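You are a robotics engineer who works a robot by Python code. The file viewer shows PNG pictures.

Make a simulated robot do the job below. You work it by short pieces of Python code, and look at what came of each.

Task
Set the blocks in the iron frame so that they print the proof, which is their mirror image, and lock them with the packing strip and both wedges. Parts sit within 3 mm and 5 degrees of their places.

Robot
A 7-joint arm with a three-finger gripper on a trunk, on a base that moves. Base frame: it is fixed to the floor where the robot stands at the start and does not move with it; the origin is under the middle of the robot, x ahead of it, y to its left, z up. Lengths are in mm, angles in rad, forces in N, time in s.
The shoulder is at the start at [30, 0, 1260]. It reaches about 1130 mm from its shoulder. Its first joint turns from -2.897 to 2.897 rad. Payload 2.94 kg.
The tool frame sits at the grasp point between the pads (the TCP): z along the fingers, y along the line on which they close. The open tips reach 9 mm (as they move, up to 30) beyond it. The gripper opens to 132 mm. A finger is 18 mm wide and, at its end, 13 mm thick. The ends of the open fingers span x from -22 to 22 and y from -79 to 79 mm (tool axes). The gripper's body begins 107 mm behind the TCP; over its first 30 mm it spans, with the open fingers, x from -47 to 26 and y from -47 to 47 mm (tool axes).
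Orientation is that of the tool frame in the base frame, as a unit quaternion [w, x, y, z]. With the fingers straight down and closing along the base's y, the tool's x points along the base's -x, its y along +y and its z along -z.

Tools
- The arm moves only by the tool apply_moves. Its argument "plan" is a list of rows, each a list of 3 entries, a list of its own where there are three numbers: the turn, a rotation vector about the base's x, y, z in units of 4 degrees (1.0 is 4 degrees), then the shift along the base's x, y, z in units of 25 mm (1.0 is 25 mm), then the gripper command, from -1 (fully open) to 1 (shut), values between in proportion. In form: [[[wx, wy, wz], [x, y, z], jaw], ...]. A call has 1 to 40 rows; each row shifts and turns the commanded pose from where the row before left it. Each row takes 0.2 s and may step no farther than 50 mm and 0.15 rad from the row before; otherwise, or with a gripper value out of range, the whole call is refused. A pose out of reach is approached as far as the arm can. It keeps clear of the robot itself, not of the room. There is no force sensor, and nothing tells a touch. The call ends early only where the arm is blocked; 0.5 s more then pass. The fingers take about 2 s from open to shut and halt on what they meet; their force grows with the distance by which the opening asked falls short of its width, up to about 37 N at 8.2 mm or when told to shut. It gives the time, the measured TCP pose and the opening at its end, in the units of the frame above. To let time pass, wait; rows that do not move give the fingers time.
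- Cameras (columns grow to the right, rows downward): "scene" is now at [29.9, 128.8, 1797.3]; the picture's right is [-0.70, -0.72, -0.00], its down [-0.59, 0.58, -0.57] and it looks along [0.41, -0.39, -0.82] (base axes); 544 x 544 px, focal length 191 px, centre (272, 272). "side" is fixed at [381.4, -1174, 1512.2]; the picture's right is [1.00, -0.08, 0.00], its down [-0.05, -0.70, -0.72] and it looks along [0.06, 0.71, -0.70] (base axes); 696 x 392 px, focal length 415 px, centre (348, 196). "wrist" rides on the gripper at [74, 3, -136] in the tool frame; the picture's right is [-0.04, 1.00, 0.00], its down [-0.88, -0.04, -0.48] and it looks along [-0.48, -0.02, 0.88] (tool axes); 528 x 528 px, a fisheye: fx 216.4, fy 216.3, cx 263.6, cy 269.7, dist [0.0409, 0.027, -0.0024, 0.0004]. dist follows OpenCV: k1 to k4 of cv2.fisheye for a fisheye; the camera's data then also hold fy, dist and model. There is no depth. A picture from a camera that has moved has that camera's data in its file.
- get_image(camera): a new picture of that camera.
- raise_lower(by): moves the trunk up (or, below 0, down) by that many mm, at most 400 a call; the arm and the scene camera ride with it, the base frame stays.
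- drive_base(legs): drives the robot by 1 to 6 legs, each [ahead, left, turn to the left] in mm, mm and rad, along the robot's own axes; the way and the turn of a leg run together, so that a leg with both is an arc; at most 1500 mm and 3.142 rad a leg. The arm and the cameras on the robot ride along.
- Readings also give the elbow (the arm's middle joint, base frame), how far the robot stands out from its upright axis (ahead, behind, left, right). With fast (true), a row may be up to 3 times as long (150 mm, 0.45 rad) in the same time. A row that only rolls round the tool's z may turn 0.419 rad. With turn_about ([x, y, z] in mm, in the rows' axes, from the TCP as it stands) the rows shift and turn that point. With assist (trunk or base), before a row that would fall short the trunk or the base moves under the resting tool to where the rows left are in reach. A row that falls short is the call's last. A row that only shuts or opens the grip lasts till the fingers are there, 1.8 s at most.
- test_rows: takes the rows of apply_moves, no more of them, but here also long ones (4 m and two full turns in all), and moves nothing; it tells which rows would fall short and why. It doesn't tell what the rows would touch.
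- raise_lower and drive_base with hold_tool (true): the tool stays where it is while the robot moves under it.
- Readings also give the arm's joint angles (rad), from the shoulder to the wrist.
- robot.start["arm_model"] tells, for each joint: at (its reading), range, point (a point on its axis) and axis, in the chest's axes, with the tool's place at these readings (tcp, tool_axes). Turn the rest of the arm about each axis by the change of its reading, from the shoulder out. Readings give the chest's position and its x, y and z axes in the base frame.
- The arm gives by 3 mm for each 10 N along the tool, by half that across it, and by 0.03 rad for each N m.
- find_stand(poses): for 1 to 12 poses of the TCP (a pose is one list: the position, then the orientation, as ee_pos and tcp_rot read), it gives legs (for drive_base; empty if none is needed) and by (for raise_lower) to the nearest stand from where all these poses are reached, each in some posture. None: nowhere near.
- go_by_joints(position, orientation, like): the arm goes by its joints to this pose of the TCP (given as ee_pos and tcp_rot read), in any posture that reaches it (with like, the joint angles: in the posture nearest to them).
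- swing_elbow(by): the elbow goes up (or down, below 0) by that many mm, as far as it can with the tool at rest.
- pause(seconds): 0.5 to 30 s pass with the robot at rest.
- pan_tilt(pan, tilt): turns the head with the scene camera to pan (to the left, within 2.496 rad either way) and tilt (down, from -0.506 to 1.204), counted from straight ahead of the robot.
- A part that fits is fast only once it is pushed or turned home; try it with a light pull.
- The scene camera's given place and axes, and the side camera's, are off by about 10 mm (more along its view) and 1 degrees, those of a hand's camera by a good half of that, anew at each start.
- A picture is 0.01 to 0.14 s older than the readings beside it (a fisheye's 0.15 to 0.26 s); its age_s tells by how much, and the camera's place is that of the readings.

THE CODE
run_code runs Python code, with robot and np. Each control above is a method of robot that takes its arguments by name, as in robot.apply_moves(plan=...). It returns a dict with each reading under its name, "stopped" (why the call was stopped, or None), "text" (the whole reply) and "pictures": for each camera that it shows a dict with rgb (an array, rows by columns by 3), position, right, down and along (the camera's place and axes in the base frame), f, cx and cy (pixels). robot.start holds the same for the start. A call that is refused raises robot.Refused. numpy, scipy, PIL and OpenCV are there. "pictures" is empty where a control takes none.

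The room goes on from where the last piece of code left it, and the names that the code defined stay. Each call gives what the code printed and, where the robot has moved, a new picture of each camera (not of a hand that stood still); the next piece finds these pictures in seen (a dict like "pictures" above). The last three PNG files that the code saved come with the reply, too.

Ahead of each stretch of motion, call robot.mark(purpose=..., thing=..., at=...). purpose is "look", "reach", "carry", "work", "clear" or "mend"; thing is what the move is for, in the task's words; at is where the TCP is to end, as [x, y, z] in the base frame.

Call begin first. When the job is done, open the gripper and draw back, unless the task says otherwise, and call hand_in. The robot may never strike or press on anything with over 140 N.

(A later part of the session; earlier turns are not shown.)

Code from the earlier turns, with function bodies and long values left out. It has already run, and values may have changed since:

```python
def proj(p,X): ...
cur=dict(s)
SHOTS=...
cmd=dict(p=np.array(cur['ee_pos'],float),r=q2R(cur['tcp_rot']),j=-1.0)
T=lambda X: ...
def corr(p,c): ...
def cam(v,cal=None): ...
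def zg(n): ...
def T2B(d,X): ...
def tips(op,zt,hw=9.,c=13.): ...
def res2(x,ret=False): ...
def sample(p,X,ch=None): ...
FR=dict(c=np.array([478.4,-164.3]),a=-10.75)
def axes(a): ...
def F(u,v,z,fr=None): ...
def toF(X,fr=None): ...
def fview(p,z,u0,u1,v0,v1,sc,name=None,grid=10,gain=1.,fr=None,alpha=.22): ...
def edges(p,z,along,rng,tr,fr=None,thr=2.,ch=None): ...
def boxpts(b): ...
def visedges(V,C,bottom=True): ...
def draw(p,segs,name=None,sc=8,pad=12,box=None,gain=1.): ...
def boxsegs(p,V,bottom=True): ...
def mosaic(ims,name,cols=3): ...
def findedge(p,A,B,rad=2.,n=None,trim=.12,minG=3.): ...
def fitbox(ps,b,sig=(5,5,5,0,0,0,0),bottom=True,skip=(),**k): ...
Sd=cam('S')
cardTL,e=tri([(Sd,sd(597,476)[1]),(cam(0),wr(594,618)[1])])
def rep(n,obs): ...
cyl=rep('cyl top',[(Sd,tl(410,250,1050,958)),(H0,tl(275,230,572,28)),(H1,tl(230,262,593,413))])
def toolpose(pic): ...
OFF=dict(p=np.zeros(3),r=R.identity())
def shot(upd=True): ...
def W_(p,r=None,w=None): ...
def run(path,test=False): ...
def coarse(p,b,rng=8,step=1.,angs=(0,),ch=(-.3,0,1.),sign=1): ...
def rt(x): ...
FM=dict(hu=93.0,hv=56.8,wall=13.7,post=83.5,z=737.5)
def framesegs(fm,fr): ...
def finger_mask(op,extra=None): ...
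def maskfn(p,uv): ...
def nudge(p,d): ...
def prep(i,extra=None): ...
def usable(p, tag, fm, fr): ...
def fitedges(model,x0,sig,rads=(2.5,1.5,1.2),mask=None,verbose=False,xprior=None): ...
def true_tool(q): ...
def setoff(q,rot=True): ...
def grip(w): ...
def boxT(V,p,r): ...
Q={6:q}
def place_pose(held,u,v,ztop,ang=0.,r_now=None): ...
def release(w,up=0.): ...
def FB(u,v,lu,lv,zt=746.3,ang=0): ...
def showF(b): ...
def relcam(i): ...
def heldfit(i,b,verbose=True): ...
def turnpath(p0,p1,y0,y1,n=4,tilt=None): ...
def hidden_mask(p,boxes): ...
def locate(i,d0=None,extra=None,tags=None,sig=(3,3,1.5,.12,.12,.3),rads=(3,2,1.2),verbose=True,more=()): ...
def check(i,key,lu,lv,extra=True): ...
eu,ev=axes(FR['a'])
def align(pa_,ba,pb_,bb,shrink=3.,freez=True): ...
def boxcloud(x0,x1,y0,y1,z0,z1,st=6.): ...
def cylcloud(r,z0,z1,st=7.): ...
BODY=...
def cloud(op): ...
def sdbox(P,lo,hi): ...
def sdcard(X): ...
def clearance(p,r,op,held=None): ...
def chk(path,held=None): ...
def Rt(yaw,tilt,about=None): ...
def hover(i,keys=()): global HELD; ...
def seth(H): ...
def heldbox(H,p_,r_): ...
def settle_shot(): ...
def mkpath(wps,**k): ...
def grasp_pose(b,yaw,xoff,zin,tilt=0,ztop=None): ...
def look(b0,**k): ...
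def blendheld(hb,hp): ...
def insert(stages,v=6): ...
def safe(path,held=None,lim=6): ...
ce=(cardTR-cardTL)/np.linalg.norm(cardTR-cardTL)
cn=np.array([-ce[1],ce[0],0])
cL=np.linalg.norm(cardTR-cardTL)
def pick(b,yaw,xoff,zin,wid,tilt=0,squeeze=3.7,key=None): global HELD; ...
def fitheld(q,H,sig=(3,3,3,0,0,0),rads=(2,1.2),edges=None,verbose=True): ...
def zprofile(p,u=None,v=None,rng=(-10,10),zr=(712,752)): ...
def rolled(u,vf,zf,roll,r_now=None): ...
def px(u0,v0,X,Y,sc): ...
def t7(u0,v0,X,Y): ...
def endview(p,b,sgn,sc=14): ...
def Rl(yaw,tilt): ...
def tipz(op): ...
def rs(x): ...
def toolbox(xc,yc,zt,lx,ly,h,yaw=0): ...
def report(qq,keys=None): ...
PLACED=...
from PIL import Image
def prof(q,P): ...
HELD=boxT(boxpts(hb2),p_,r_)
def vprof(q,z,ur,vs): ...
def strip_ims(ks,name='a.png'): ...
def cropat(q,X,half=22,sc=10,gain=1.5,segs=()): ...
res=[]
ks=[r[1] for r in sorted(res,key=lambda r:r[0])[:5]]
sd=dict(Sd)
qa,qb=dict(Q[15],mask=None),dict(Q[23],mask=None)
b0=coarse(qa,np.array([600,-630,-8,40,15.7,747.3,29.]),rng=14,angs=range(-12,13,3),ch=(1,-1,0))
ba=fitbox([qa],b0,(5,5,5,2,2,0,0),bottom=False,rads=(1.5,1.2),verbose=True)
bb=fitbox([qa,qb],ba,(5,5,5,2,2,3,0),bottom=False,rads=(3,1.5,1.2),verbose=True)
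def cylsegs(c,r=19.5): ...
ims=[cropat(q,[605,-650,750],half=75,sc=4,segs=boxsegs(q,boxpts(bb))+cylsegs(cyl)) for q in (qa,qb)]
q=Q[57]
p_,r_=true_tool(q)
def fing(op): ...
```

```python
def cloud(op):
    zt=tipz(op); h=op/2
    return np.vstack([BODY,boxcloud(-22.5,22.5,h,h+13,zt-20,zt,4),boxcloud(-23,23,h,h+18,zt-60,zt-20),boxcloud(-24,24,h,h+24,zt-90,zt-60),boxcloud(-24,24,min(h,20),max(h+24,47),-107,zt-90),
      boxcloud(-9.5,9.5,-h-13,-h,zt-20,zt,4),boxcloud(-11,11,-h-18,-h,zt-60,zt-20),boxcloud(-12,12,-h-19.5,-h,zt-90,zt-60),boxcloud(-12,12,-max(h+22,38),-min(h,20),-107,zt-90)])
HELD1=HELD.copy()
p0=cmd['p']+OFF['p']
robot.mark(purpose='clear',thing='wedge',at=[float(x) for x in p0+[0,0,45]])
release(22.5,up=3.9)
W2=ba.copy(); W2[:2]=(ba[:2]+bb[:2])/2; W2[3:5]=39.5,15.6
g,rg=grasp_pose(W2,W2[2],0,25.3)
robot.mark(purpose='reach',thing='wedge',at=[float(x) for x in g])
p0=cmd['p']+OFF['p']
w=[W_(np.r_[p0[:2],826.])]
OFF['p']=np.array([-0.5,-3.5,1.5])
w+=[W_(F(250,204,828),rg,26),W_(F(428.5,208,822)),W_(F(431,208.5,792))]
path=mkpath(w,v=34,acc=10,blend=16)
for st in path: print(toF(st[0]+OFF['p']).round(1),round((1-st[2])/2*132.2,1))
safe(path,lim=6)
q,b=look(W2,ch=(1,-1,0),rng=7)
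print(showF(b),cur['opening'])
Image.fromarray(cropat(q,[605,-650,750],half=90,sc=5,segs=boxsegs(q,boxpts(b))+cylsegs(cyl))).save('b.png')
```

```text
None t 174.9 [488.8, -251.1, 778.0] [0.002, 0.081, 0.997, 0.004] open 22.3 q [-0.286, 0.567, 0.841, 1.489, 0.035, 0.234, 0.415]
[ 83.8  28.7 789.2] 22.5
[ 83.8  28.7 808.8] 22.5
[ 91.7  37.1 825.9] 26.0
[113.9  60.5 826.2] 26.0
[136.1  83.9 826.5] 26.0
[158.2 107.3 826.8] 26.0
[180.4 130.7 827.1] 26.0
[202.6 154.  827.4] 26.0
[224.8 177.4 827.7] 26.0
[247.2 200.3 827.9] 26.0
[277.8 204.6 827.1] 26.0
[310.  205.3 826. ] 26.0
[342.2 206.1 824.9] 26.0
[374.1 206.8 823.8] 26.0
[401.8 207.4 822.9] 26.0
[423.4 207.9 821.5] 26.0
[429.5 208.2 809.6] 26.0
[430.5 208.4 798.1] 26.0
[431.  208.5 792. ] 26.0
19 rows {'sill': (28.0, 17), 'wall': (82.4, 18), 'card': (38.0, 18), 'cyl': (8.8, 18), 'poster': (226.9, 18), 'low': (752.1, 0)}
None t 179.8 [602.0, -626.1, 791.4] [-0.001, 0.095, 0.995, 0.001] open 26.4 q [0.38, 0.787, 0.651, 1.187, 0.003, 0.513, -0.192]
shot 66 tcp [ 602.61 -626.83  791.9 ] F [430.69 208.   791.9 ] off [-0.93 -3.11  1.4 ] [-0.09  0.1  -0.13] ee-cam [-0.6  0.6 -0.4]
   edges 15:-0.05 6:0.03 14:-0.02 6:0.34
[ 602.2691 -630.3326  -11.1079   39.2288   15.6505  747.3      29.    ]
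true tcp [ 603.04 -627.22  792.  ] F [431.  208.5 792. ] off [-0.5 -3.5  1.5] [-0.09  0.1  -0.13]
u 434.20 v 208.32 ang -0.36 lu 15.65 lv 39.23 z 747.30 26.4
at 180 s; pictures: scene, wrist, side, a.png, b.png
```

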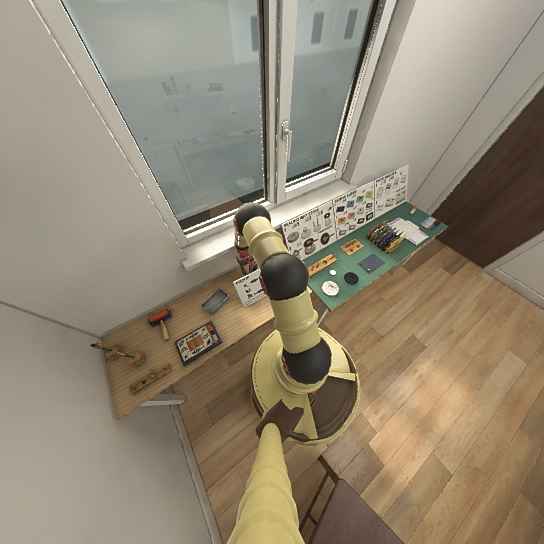

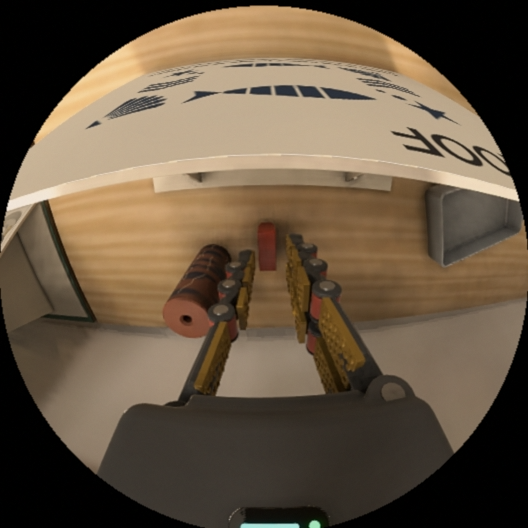

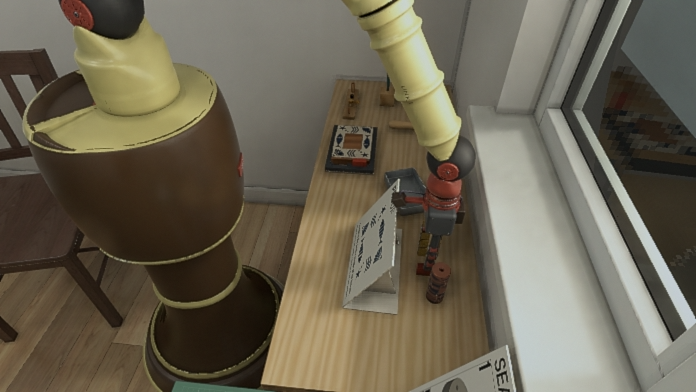

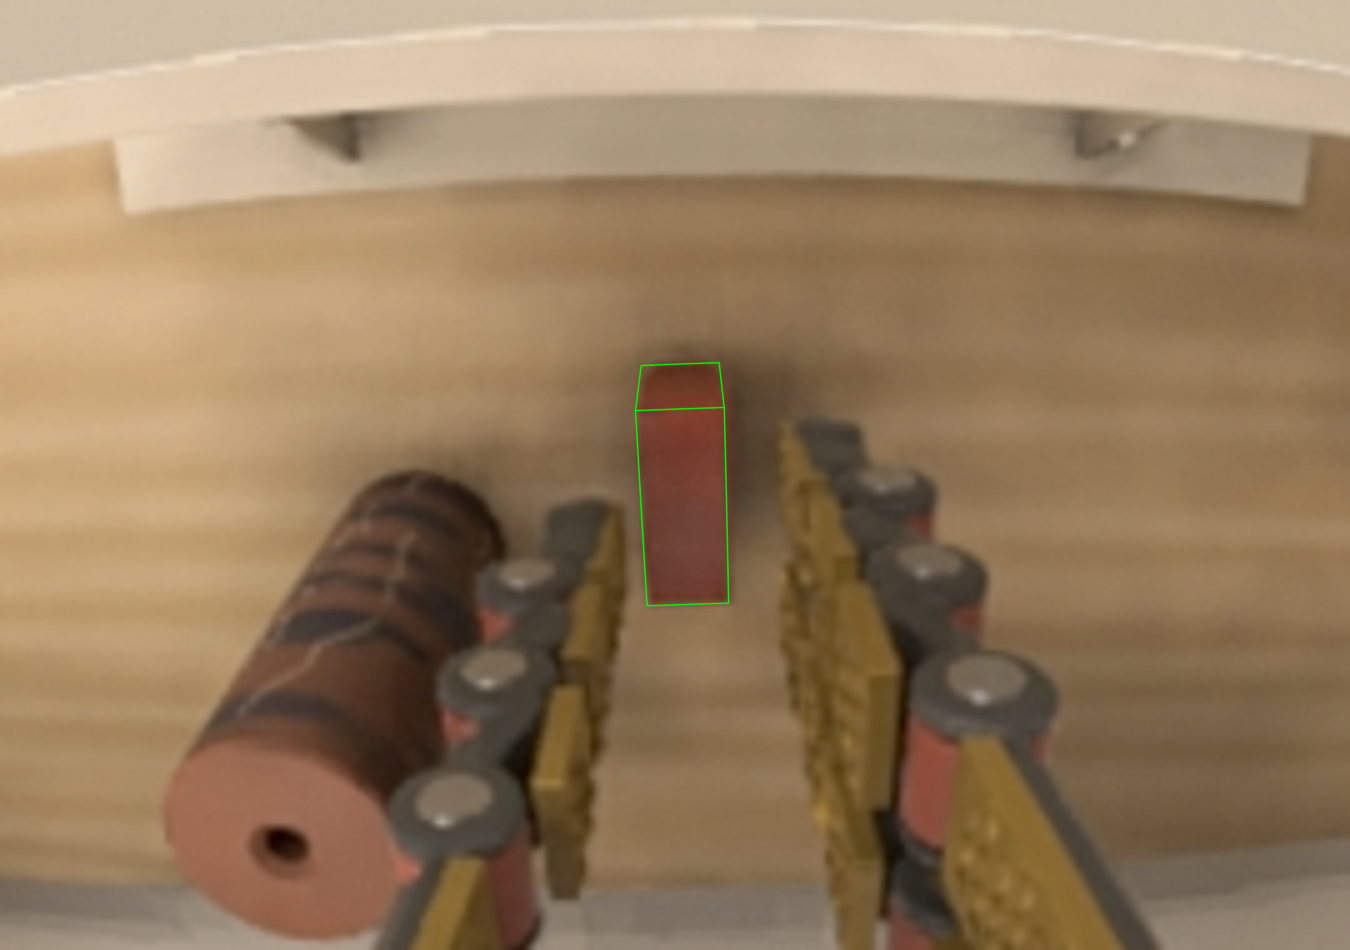

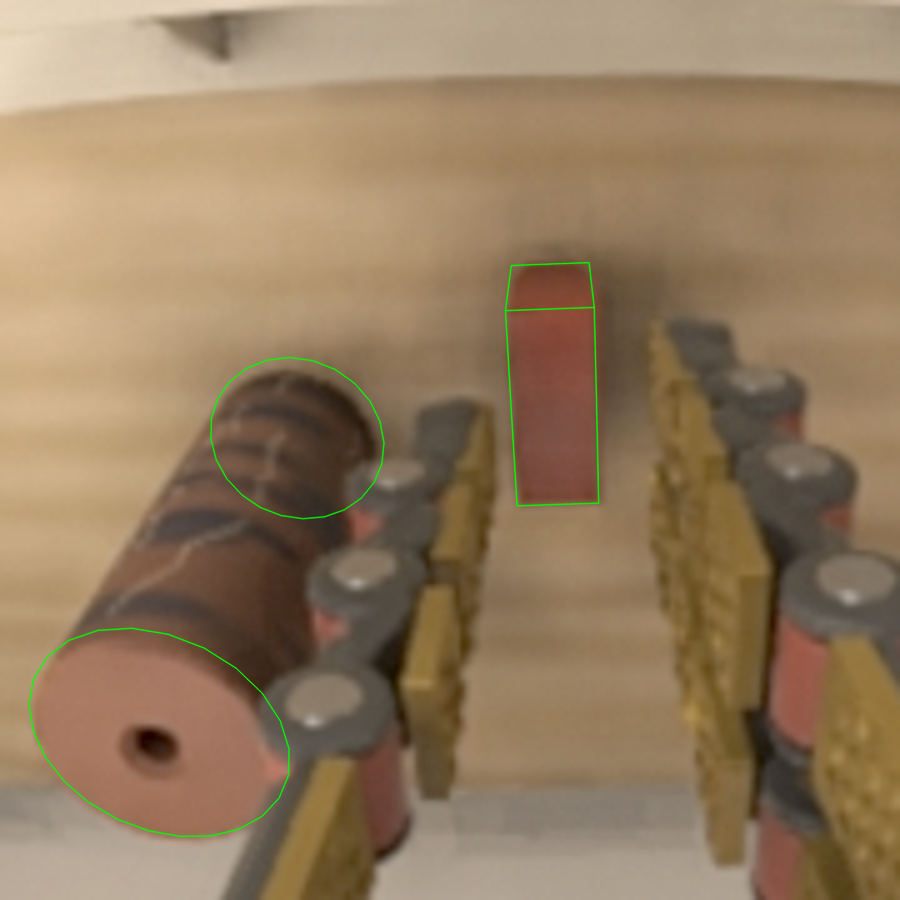

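```python
sd['rgb']=robot.get_image(camera='side')['pictures']['side']['rgb']
c=q['position']; print(c,toF(c))
segs=[(cardTL,cardTL+ce*cL),(c+[0,0,-3],c+[0,0,3]),(c-ev*3,c+ev*3),(c,c+[0,0,-42])]
Image.fromarray(cropat(sd,c,half=40,sc=12,segs=segs)).save('a.png')
draw(q,[(cardTL+ce*cL*t,cardTL+ce*cL*(t+.05)) for t in np.arange(.3,.8,.05)],'b.png',sc=2,box=(0,0,528,400))
print(BODY[BODY[:,0]>40].min(0),BODY[BODY[:,0]>40].max(0))
```

```text
[ 524.7641 -612.2357  929.3889] [430.8765 128.8012 929.3889]
[  40.2122  -20.     -300.    ] [  97.   20. -133.]
at 180 s; pictures: a.png, b.png
```

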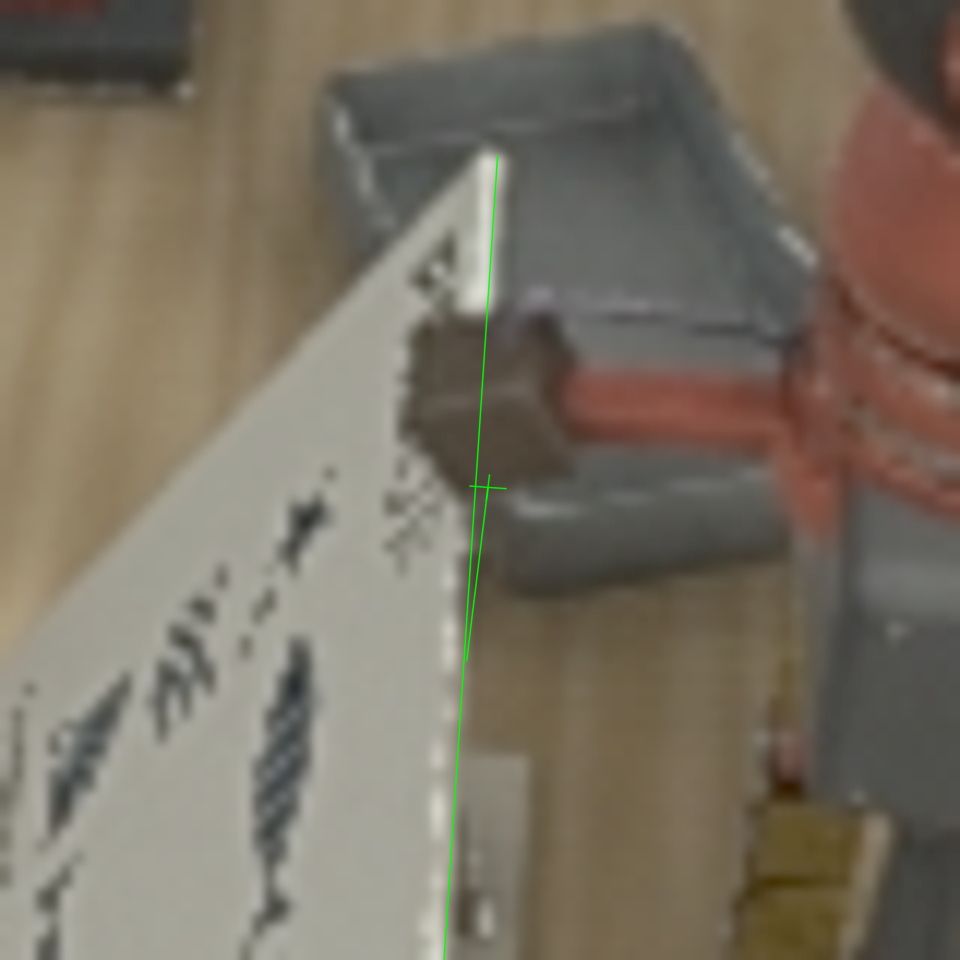

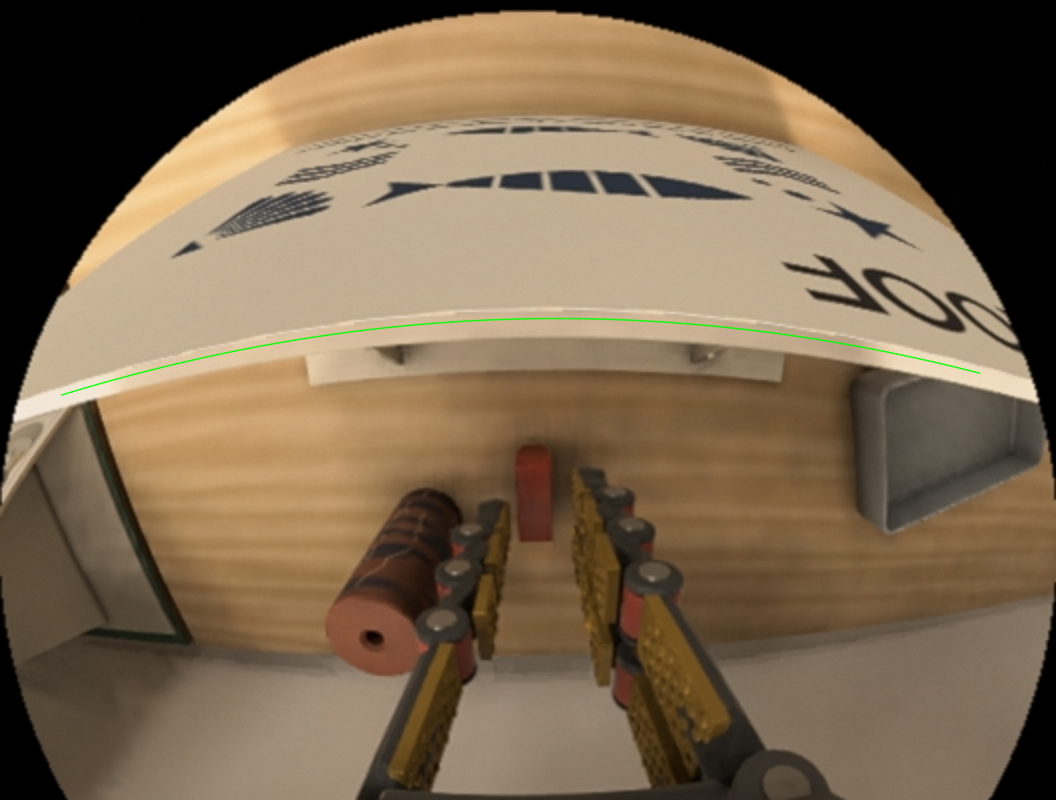

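```python
W2=b.copy(); W2[3:5]=39.5,15.6
Wg=W2.copy(); Wg[:2]-=eu[:2]*0.7
g,rg=grasp_pose(Wg,W2[2]-0.3,0,25.3)
path=mkpath([W_(g+[0,0,10],rg),W_(g)],v=12,acc=8,blend=4); safe(path,lim=4); grip(15.6-4.5)
i=settle_shot(); HELD,q,bb=heldfit(i,W2); print(cur['opening'])
here=cmd['p']+OFF['p']
p_,r_=true_tool(q)
draw(q,boxsegs(q,p_+r_.apply(HELD))+cylsegs(cyl),'a.png',sc=5,box=(130,190,330,390),gain=1.4)
```

```text
3 rows {'sill': (29.4, 0), 'wall': (82.3, 0), 'card': (18.6, 2), 'cyl': (6.2, 2), 'poster': (224.2, 1), 'low': (740.5, 2)}
None t 181.2 [601.3, -629.0, 771.4] [0.001, 0.1, 0.995, -0.001] open 26.4 q [0.384, 0.824, 0.654, 1.166, 0.0, 0.489, -0.182]
None t 182.4 [601.0, -629.3, 770.9] [0.0, 0.1, 0.995, 0.0] open 16.1 q [0.384, 0.826, 0.653, 1.162, 0.002, 0.494, -0.185]
shot 67 tcp [ 602.63 -628.2   772.09] F [432.03 208.28 772.09] off [-0.27 -2.05  0.99] [-0.14  0.05 -0.19] ee-cam [-1.7 -1.1 -1.3]
   edges 12:-0.97 7:-0.05 12:-0.07 7:-0.14
in hand [ 0.24  0.12 25.3 ] yaw -179.2
16.1
at 183 s; pictures: scene, wrist, side, a.png
```

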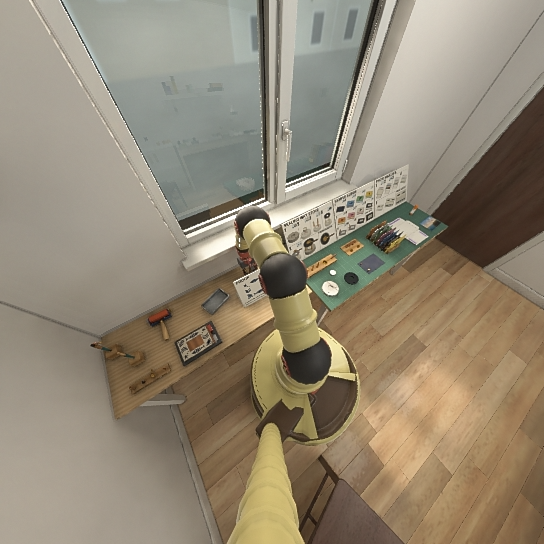

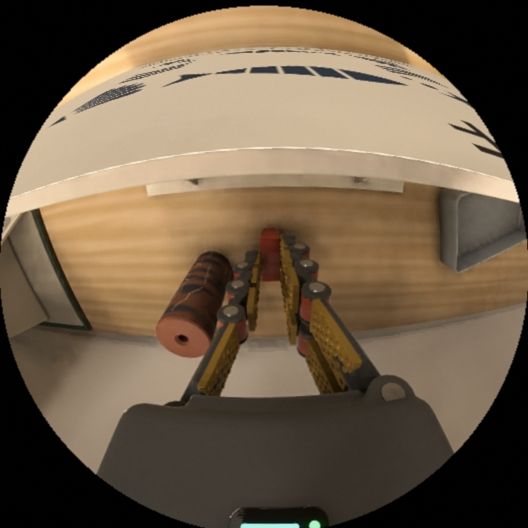

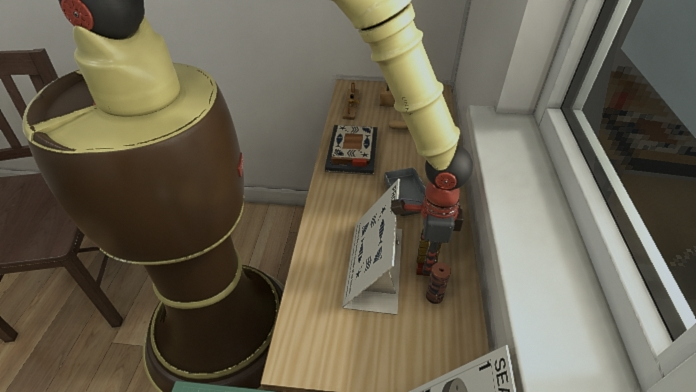

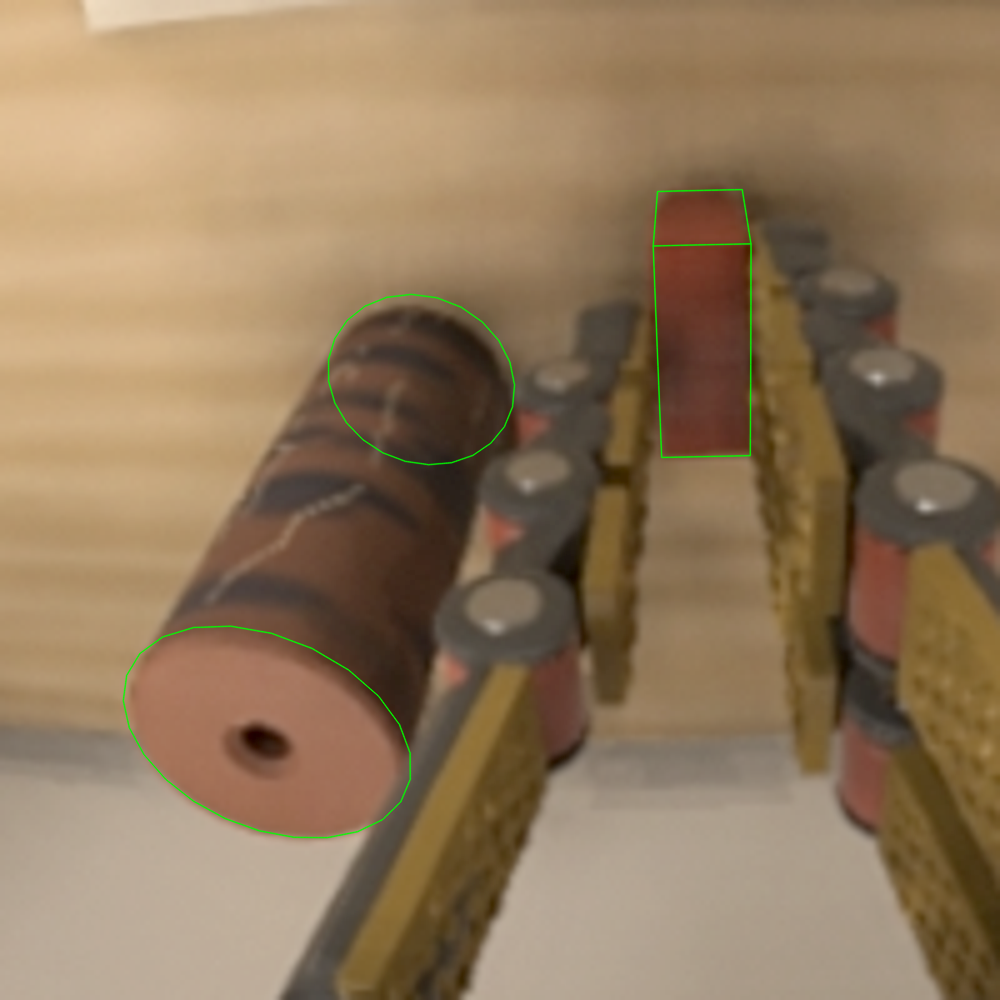

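```python
robot.mark(purpose='carry',thing='wedge',at=[float(x) for x in place_pose(HELD,84.3,-28,753.5)[0]])
w=[W_(here-eu*4+[0,0,62])]
w+=[W_(F(252,204,836))]
OFF['p']=np.array([-0.6,-4.0,1.5])
p1,r1=place_pose(HELD,84.0,-27.3,777)
w+=[W_(np.r_[p1[:2],826.],r1),W_(p1,r1)]
path=mkpath(w,v=34,acc=10,blend=16)
for st in path: print(toF(st[0]+OFF['p']).round(1))
PLACED['W1']=np.array(FB(84.4,28,15.6,39.5,753.6)); PLACED['W1'][6]=29
safe(path,HELD)
i=settle_shot()
q,hb=hover(i,['W1'])
report(dict(q,mask=None),['BR','Fn','TL','BL','TR'])
```

```text
[433.3 208.3 783.6]
[432.  208.3 804.2]
[428.1 208.3 832. ]
[397.3 207.5 834.9]
[364.1 206.7 835.1]
[330.9 205.9 835.4]
[297.7 205.1 835.6]
[264.5 204.3 835.9]
[240.  186.8 835.3]
[220.4 160.  834.1]
[200.9 133.1 832.9]
[181.3 106.3 831.8]
[161.8  79.5 830.6]
[142.2  52.6 829.4]
[122.7  25.9 828.3]
[105.4   2.2 827.3]
[ 91.6 -16.8 826.4]
[ 84.4 -26.6 820.3]
[ 84.1 -27.1 808.7]
[ 84.1 -27.1 802.3]
20 rows {'sill': (27.9, 1), 'wall': (82.4, 0), 'card': (24.1, 0), 'cyl': (13.3, 0), 'poster': (224.1, 0), 'low': (723.8, 0)}
None t 188.1 [435.5, -239.6, 800.7] [0.0, 0.088, 0.996, -0.001] open 16.1 q [-0.349, 0.431, 0.885, 1.628, -0.007, 0.192, 0.531]
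shot 68 tcp [ 435.41 -239.19  801.07] F [ 81.04 -28.56 801.07] off [-1.48 -0.72  0.27] [-0.11  0.12 -0.18] ee-cam [-0.  -0.2 -0.3]
  nudge [ 1.11 -2.46  0.19 -0.02 -0.04 -0.1 ]
true tcp [ 436.6  -241.85  801.32] F [ 83.43 -26.9  801.32] off [-0.3  -3.38  0.52] [-0.13  0.08 -0.28]
   edges 8:0.14 5:-0.04 10:0.11 -
  W1 u 84.26 v 28.20 ang -0.04 lu 15.60 lv 39.50 z 753.60 | was u 84.40 v 28.00 ang 0.00 lu 15.60 lv 39.50 z 753.60
   edges 13:-0.75 7:0.07 12:-0.07 4:0.83
  held u 83.27 v -27.26 ang 0.01 lu 15.60 lv 39.50 z 776.02 | predicted u 83.35 v -27.10 ang -0.15 lu 15.60 lv 39.50 z 776.02
  tilt of held [-0.01  0.02  0.01 -0.02]
BR u 46.56 v -35.59 ang 2.16 lu 3
Fn u -12.77 v -42.50 ang 90.03 lu
TR u 48.66 v 38.85 ang -23.86 lu 
TL u -73.31 v 37.34 ang 0.39 lu 3
BL u -73.21 v -35.36 ang -0.68 lu
at 189 s; pictures: scene, wrist, side, a.png
```

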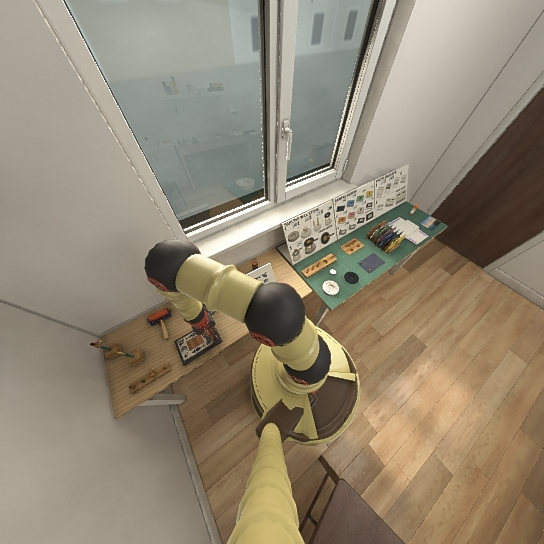

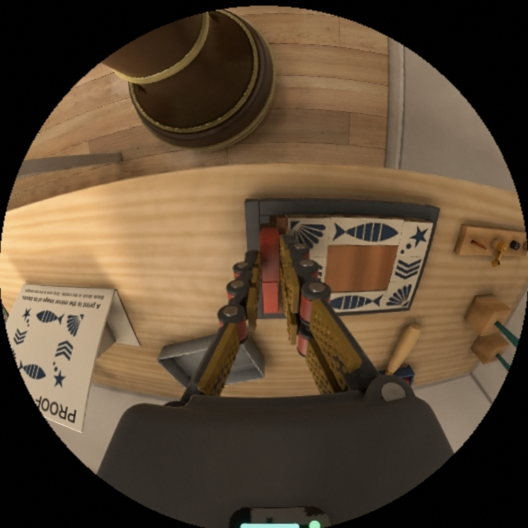

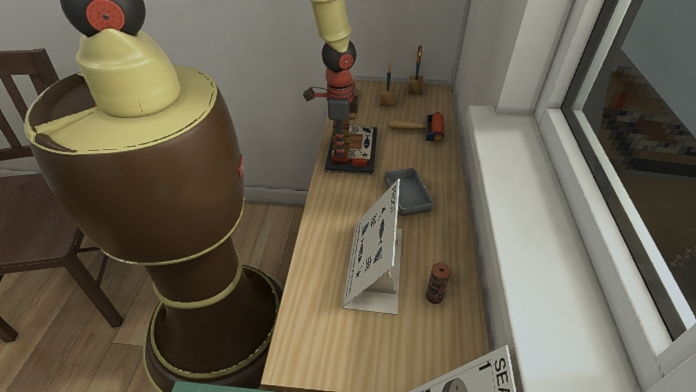

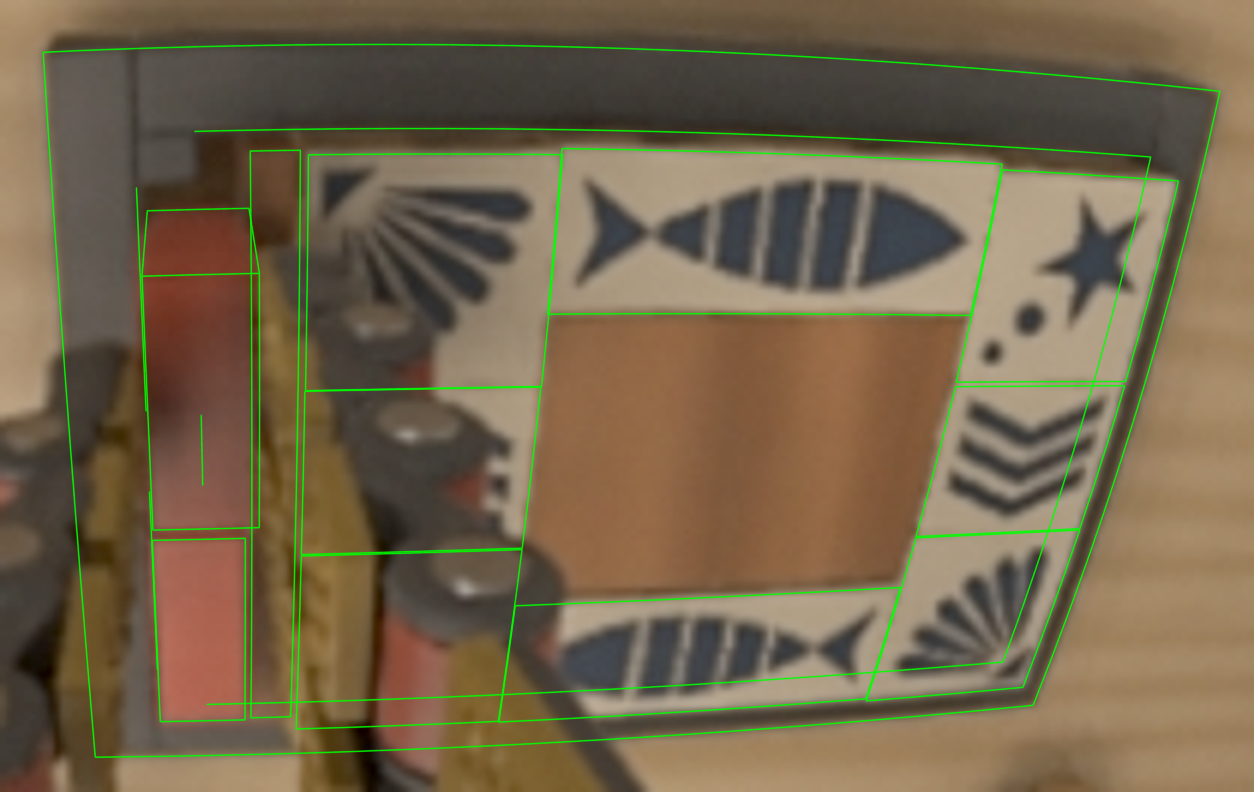

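```python
def strip_ims(ks,name='a.png',pv=(-48.8,-47.8,-7.3)):
    ims=[]
    for k in ks:
        a=SHOTS[k]['pic']['rgb'].astype(float)
        ims.append(np.array(Image.fromarray(np.clip(255*(a[205:290,252:290]/255)**(1/1.6),0,255).astype(np.uint8)).resize((38*10,85*10),Image.BICUBIC)))
    Image.fromarray(np.hstack(ims)).save(name)
    col=a[218:286,266:273].mean(1)
    print(k,' '.join('%d:%d/%d'%(218+j,c[0],c[1]) for j,c in enumerate(col) if j<30 or j>56))
    q=Q[k]; print(k,toF(q['position']).round(2), [proj(q,F(87,v,737.5)[None])[0].round(2) for v in pv])
strip_ims([58,59,67,68])
for k in (59,60,68):
    a=SHOTS[k]['pic']['rgb'].astype(float)
    for r0,r1 in ((233,238),(270,278)):
        row=a[r0:r1,256:284].mean(0); print(k,r0,' '.join('%d:%d'%(256+j,c[0]-c[1]) for j,c in enumerate(row)))
print(HELD1[:4].mean(0),HELD[:4].mean(0),np.degrees(np.arctan2(*(HELD1[1]-HELD1[0])[1::-1])))
```

```text
68 218:41/32 219:41/33 220:42/34 221:43/34 222:40/30 223:37/26 224:36/24 225:36/22 226:40/21 227:50/23 228:64/27 229:72/29 230:77/29 231:80/30 232:82/30 233:84/31 234:86/31 235:88/33 236:90/33 237:91/33 238:92/32 239:92/33 240:93/35 241:93/36 242:90/34 243:87/33 244:84/32 245:81/31 246:78/30 247:76/30 275:107/61 276:107/60 277:110/61 278:112/63 279:115/64 280:115/63 281:102/46 282:101/41 283:128/63 284:136/68 285:135/67
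68 [  84.16 -107.    938.47] [array([265.46, 222.78]), array([265.49, 223.78]), array([266.65, 261.49])]
59 233 256:7 257:8 258:14 259:31 260:52 261:65 262:70 263:70 264:69 265:69 266:69 267:69 268:68 269:68 270:69 271:69 272:70 273:70 274:69 275:68 276:66 277:62 278:53 279:41 280:30 281:23 282:18 283:14
59 270 256:27 257:25 258:23 259:23 260:26 261:33 262:39 263:42 264:43 265:44 266:44 267:45 268:46 269:46 270:47 271:48 272:48 273:47 274:46 275:44 276:43 277:43 278:41 279:37 280:33 281:29 282:26 283:27
60 233 256:6 257:7 258:14 259:30 260:48 261:60 262:64 263:63 264:62 265:61 266:62 267:62 268:62 269:61 270:62 271:62 272:62 273:61 274:60 275:58 276:57 277:53 278:46 279:35 280:26 281:21 282:17 283:13
60 270 256:26 257:24 258:22 259:22 260:25 261:31 262:37 263:39 264:40 265:39 266:40 267:40 268:42 269:43 270:44 271:44 272:44 273:44 274:42 275:41 276:39 277:39 278:37 279:34 280:30 281:27 282:25 283:25
68 233 256:6 257:6 258:12 259:25 260:42 261:53 262:55 263:55 264:54 265:55 266:56 267:55 268:55 269:55 270:55 271:56 272:56 273:55 274:55 275:54 276:52 277:49 278:41 279:31 280:23 281:18 282:14 283:11
68 270 256:22 257:21 258:20 259:20 260:23 261:28 262:34 263:37 264:38 265:40 266:41 267:41 268:42 269:43 270:44 271:45 272:44 273:43 274:42 275:41 276:39 277:39 278:37 279:34 280:29 281:26 282:24 283:25
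[ 0.29   -0.6852 25.2974] [ 0.2428  0.1155 25.2997] -178.36673587253804
at 189 s; pictures: a.png
```

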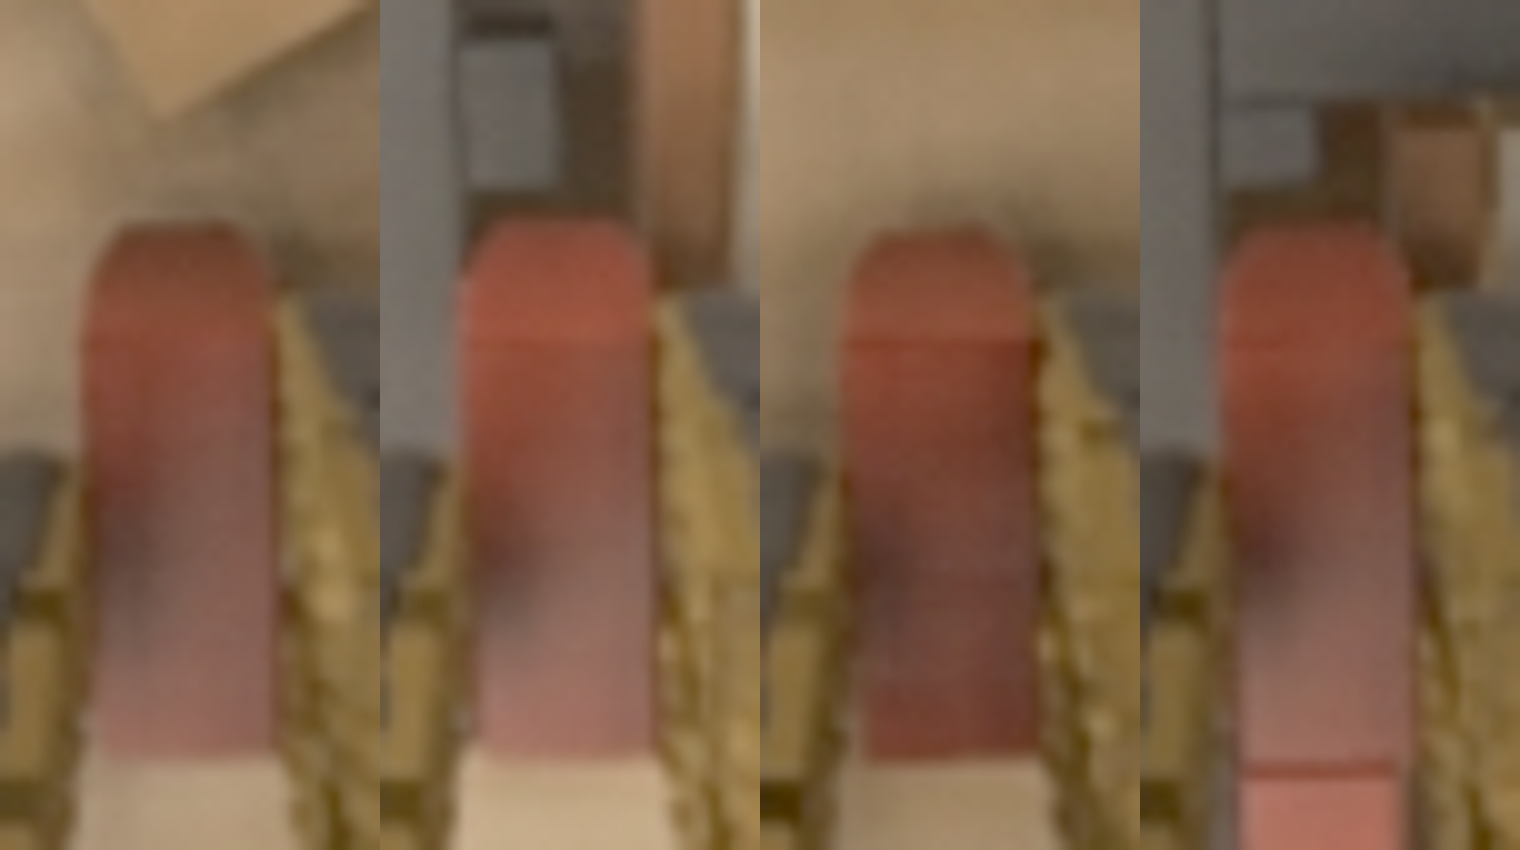

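```python
HELD=HELD1+[-0.05,0,0]
insert([(84.3,-27.6,768.4)],v=8)
i=settle_shot()
q,hb=check(i,None,0,0)
strip_ims([60,68,i])
segs=[(A,B) for A,B,t in framesegs(FM,FR)]+[(F(83.5,v,737.5),F(93,v,737.5)) for v in (-48.8,)]
draw(q,segs,'b.png',sc=10,box=(235,195,315,325),gain=1.7)
```

```text
None t 189.6 [434.9, -241.3, 792.9] [0.001, 0.079, 0.997, 0.001] open 16.1 q [-0.346, 0.445, 0.894, 1.62, 0.003, 0.175, 0.499]
shot 69 tcp [ 434.87 -240.49  792.7 ] F [ 82.42 -28.85 792.7 ] off [-1.46 -1.87 -0.48] [-0.18 -0.04 -0.2 ] ee-cam [ 0.1 -0.7  0.3]
  nudge [ 1.02 -2.43  0.86  0.05 -0.01 -0.13]
  tcp F [ 84.68 -27.4  793.56] extra off [-0.16 -0.98 -0.14] [-0.   -0.12 -0.05]
  held u 85.35 v -27.14 ang -0.12 lu 15.60 lv 39.50 z 768.26 | predicted u 85.29 v -27.52 ang -0.05 lu 15.60 lv 39.50 z 768.26
69 218:41/35 219:44/37 220:44/37 221:41/36 222:40/35 223:39/33 224:38/30 225:39/29 226:42/27 227:49/26 228:58/25 229:65/25 230:71/26 231:75/27 232:79/29 233:83/31 234:86/32 235:89/33 236:92/33 237:94/34 238:94/34 239:93/34 240:94/36 241:93/37 242:92/36 243:89/35 244:85/34 245:82/32 246:80/32 247:79/32 275:113/64 276:114/65 277:115/65 278:117/65 279:120/68 280:118/67 281:96/48 282:67/22 283:59/17 284:59/18 285:61/17
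69 [  87.34 -107.8   930.52] [array([266.88, 225.43]), array([266.89, 226.46]), array([267.32, 265.18])]
at 190 s; pictures: scene, wrist, side, a.png, b.png
```

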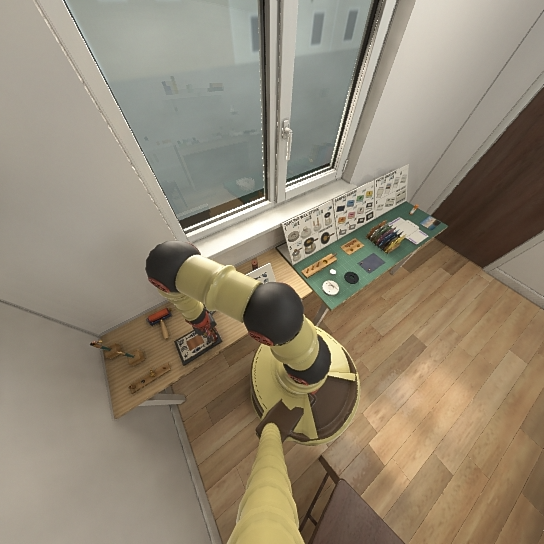

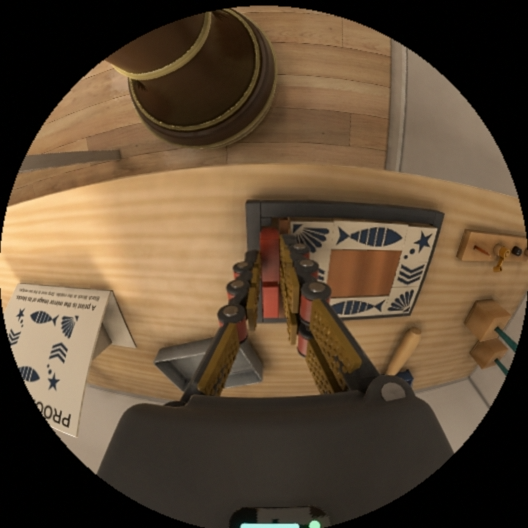

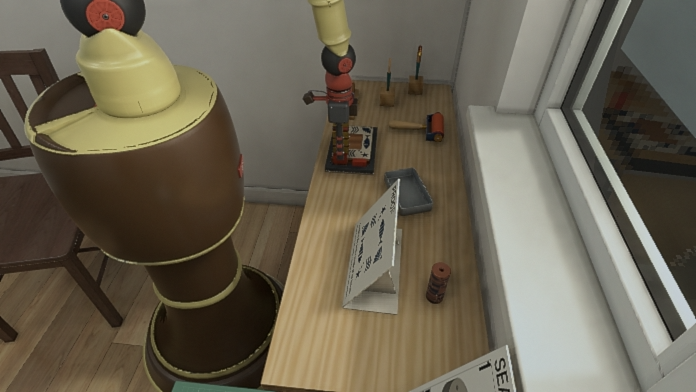

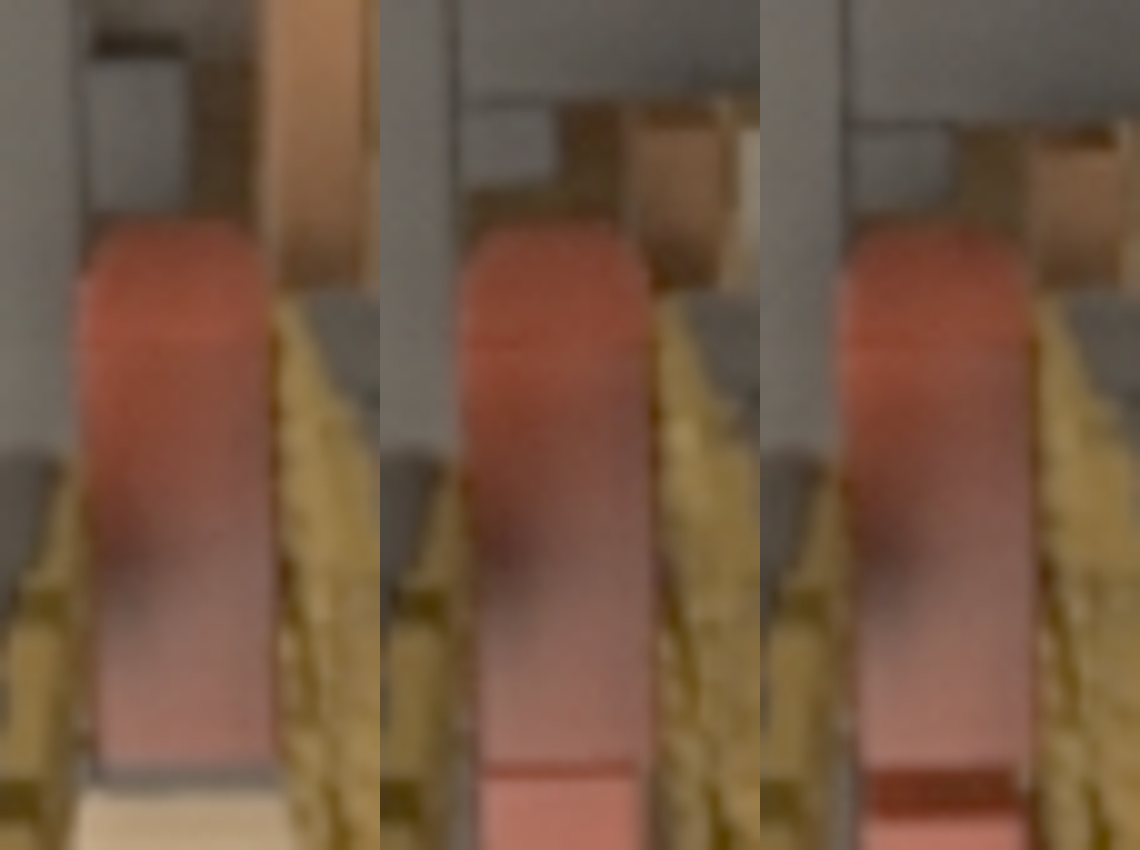

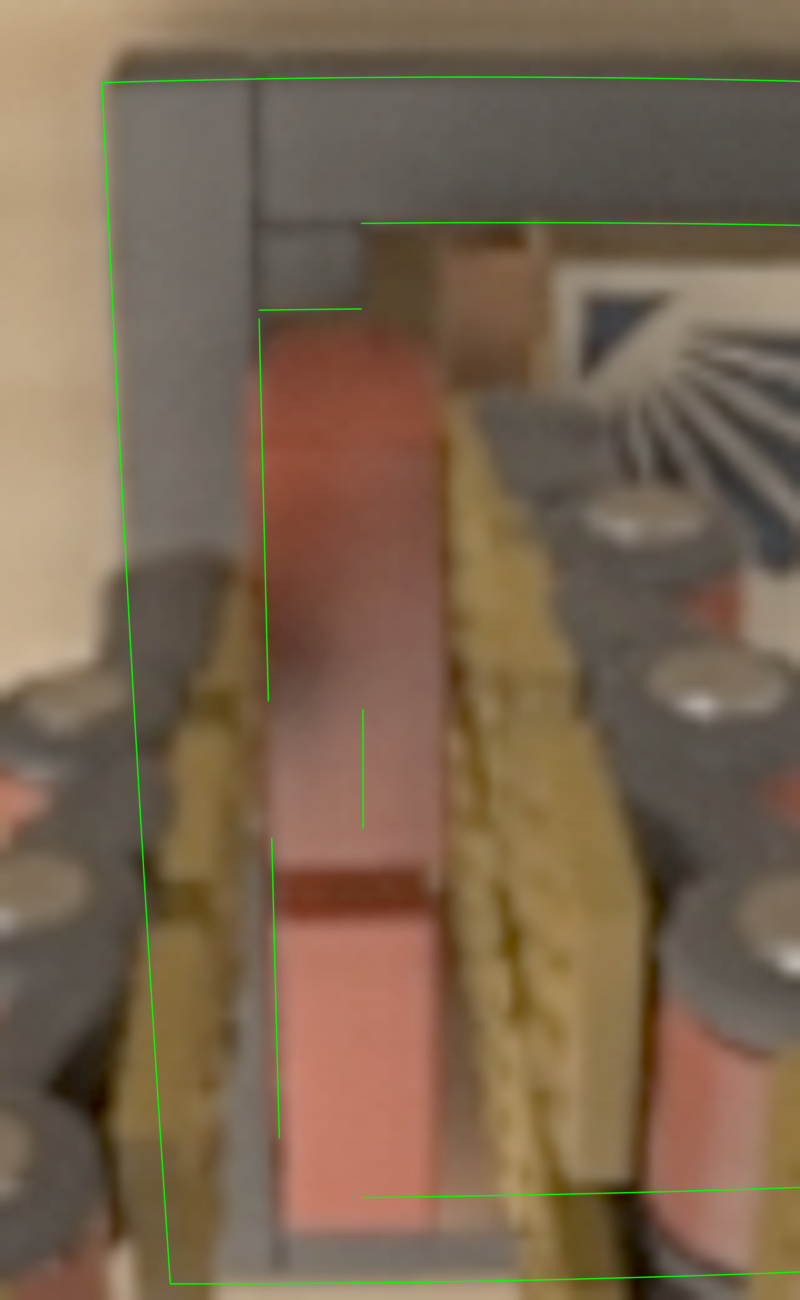

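```python
p0=cmd['p'].copy()
path=[(p0+ev*a+eu*c+[0,0,dz],cmd['r'],cmd['j']) for a,c,dz in [(-.45,-.8,-.3),(-.45,-.9,-1.4),(-.45,-.9,-3.),(-.45,-.9,-4.6),(-.45,-.9,-5.8)]]
run(path)
i=settle_shot()
q,hb=check(i,None,0,0)
strip_ims([60,63,69,i])
```

```text
None t 191.7 [435.6, -241.2, 786.3] [0.001, 0.079, 0.997, 0.001] open 16.1 q [-0.347, 0.459, 0.895, 1.611, 0.003, 0.168, 0.503]
shot 70 tcp [ 434.57 -240.5   788.09] F [ 82.49 -29.14 788.09] off [-1.48 -2.85  0.71] [-0.16 -0.03 -0.16] ee-cam [ 1.1 -0.7 -1.8]
  nudge [ 0.78 -1.52 -0.07  0.01 -0.03 -0.16]
  tcp F [ 84.03 -28.01 788.06] extra off [-0.37 -1.19  0.16] [-0.02 -0.14 -0.05]
  held u 84.68 v -27.76 ang 0.36 lu 15.60 lv 39.50 z 762.76 | predicted u 84.64 v -28.12 ang -0.05 lu 15.60 lv 39.50 z 762.76
70 218:50/45 219:39/34 220:37/30 221:39/32 222:39/33 223:38/32 224:37/31 225:36/29 226:36/26 227:39/23 228:45/21 229:53/20 230:59/21 231:64/23 232:68/24 233:71/26 234:76/27 235:81/29 236:84/30 237:87/31 238:88/31 239:90/33 240:92/36 241:91/36 242:89/35 243:86/34 244:83/33 245:80/31 246:78/31 247:77/31 275:110/62 276:112/62 277:113/63 278:115/64 279:118/66 280:116/66 281:92/46 282:62/20 283:53/15 284:54/17 285:55/17
70 [  86.66 -108.47  924.98] [array([266.21, 227.85]), array([266.22, 228.9 ]), array([266.7 , 268.29])]
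at 192 s; pictures: scene, wrist, side, a.png
```

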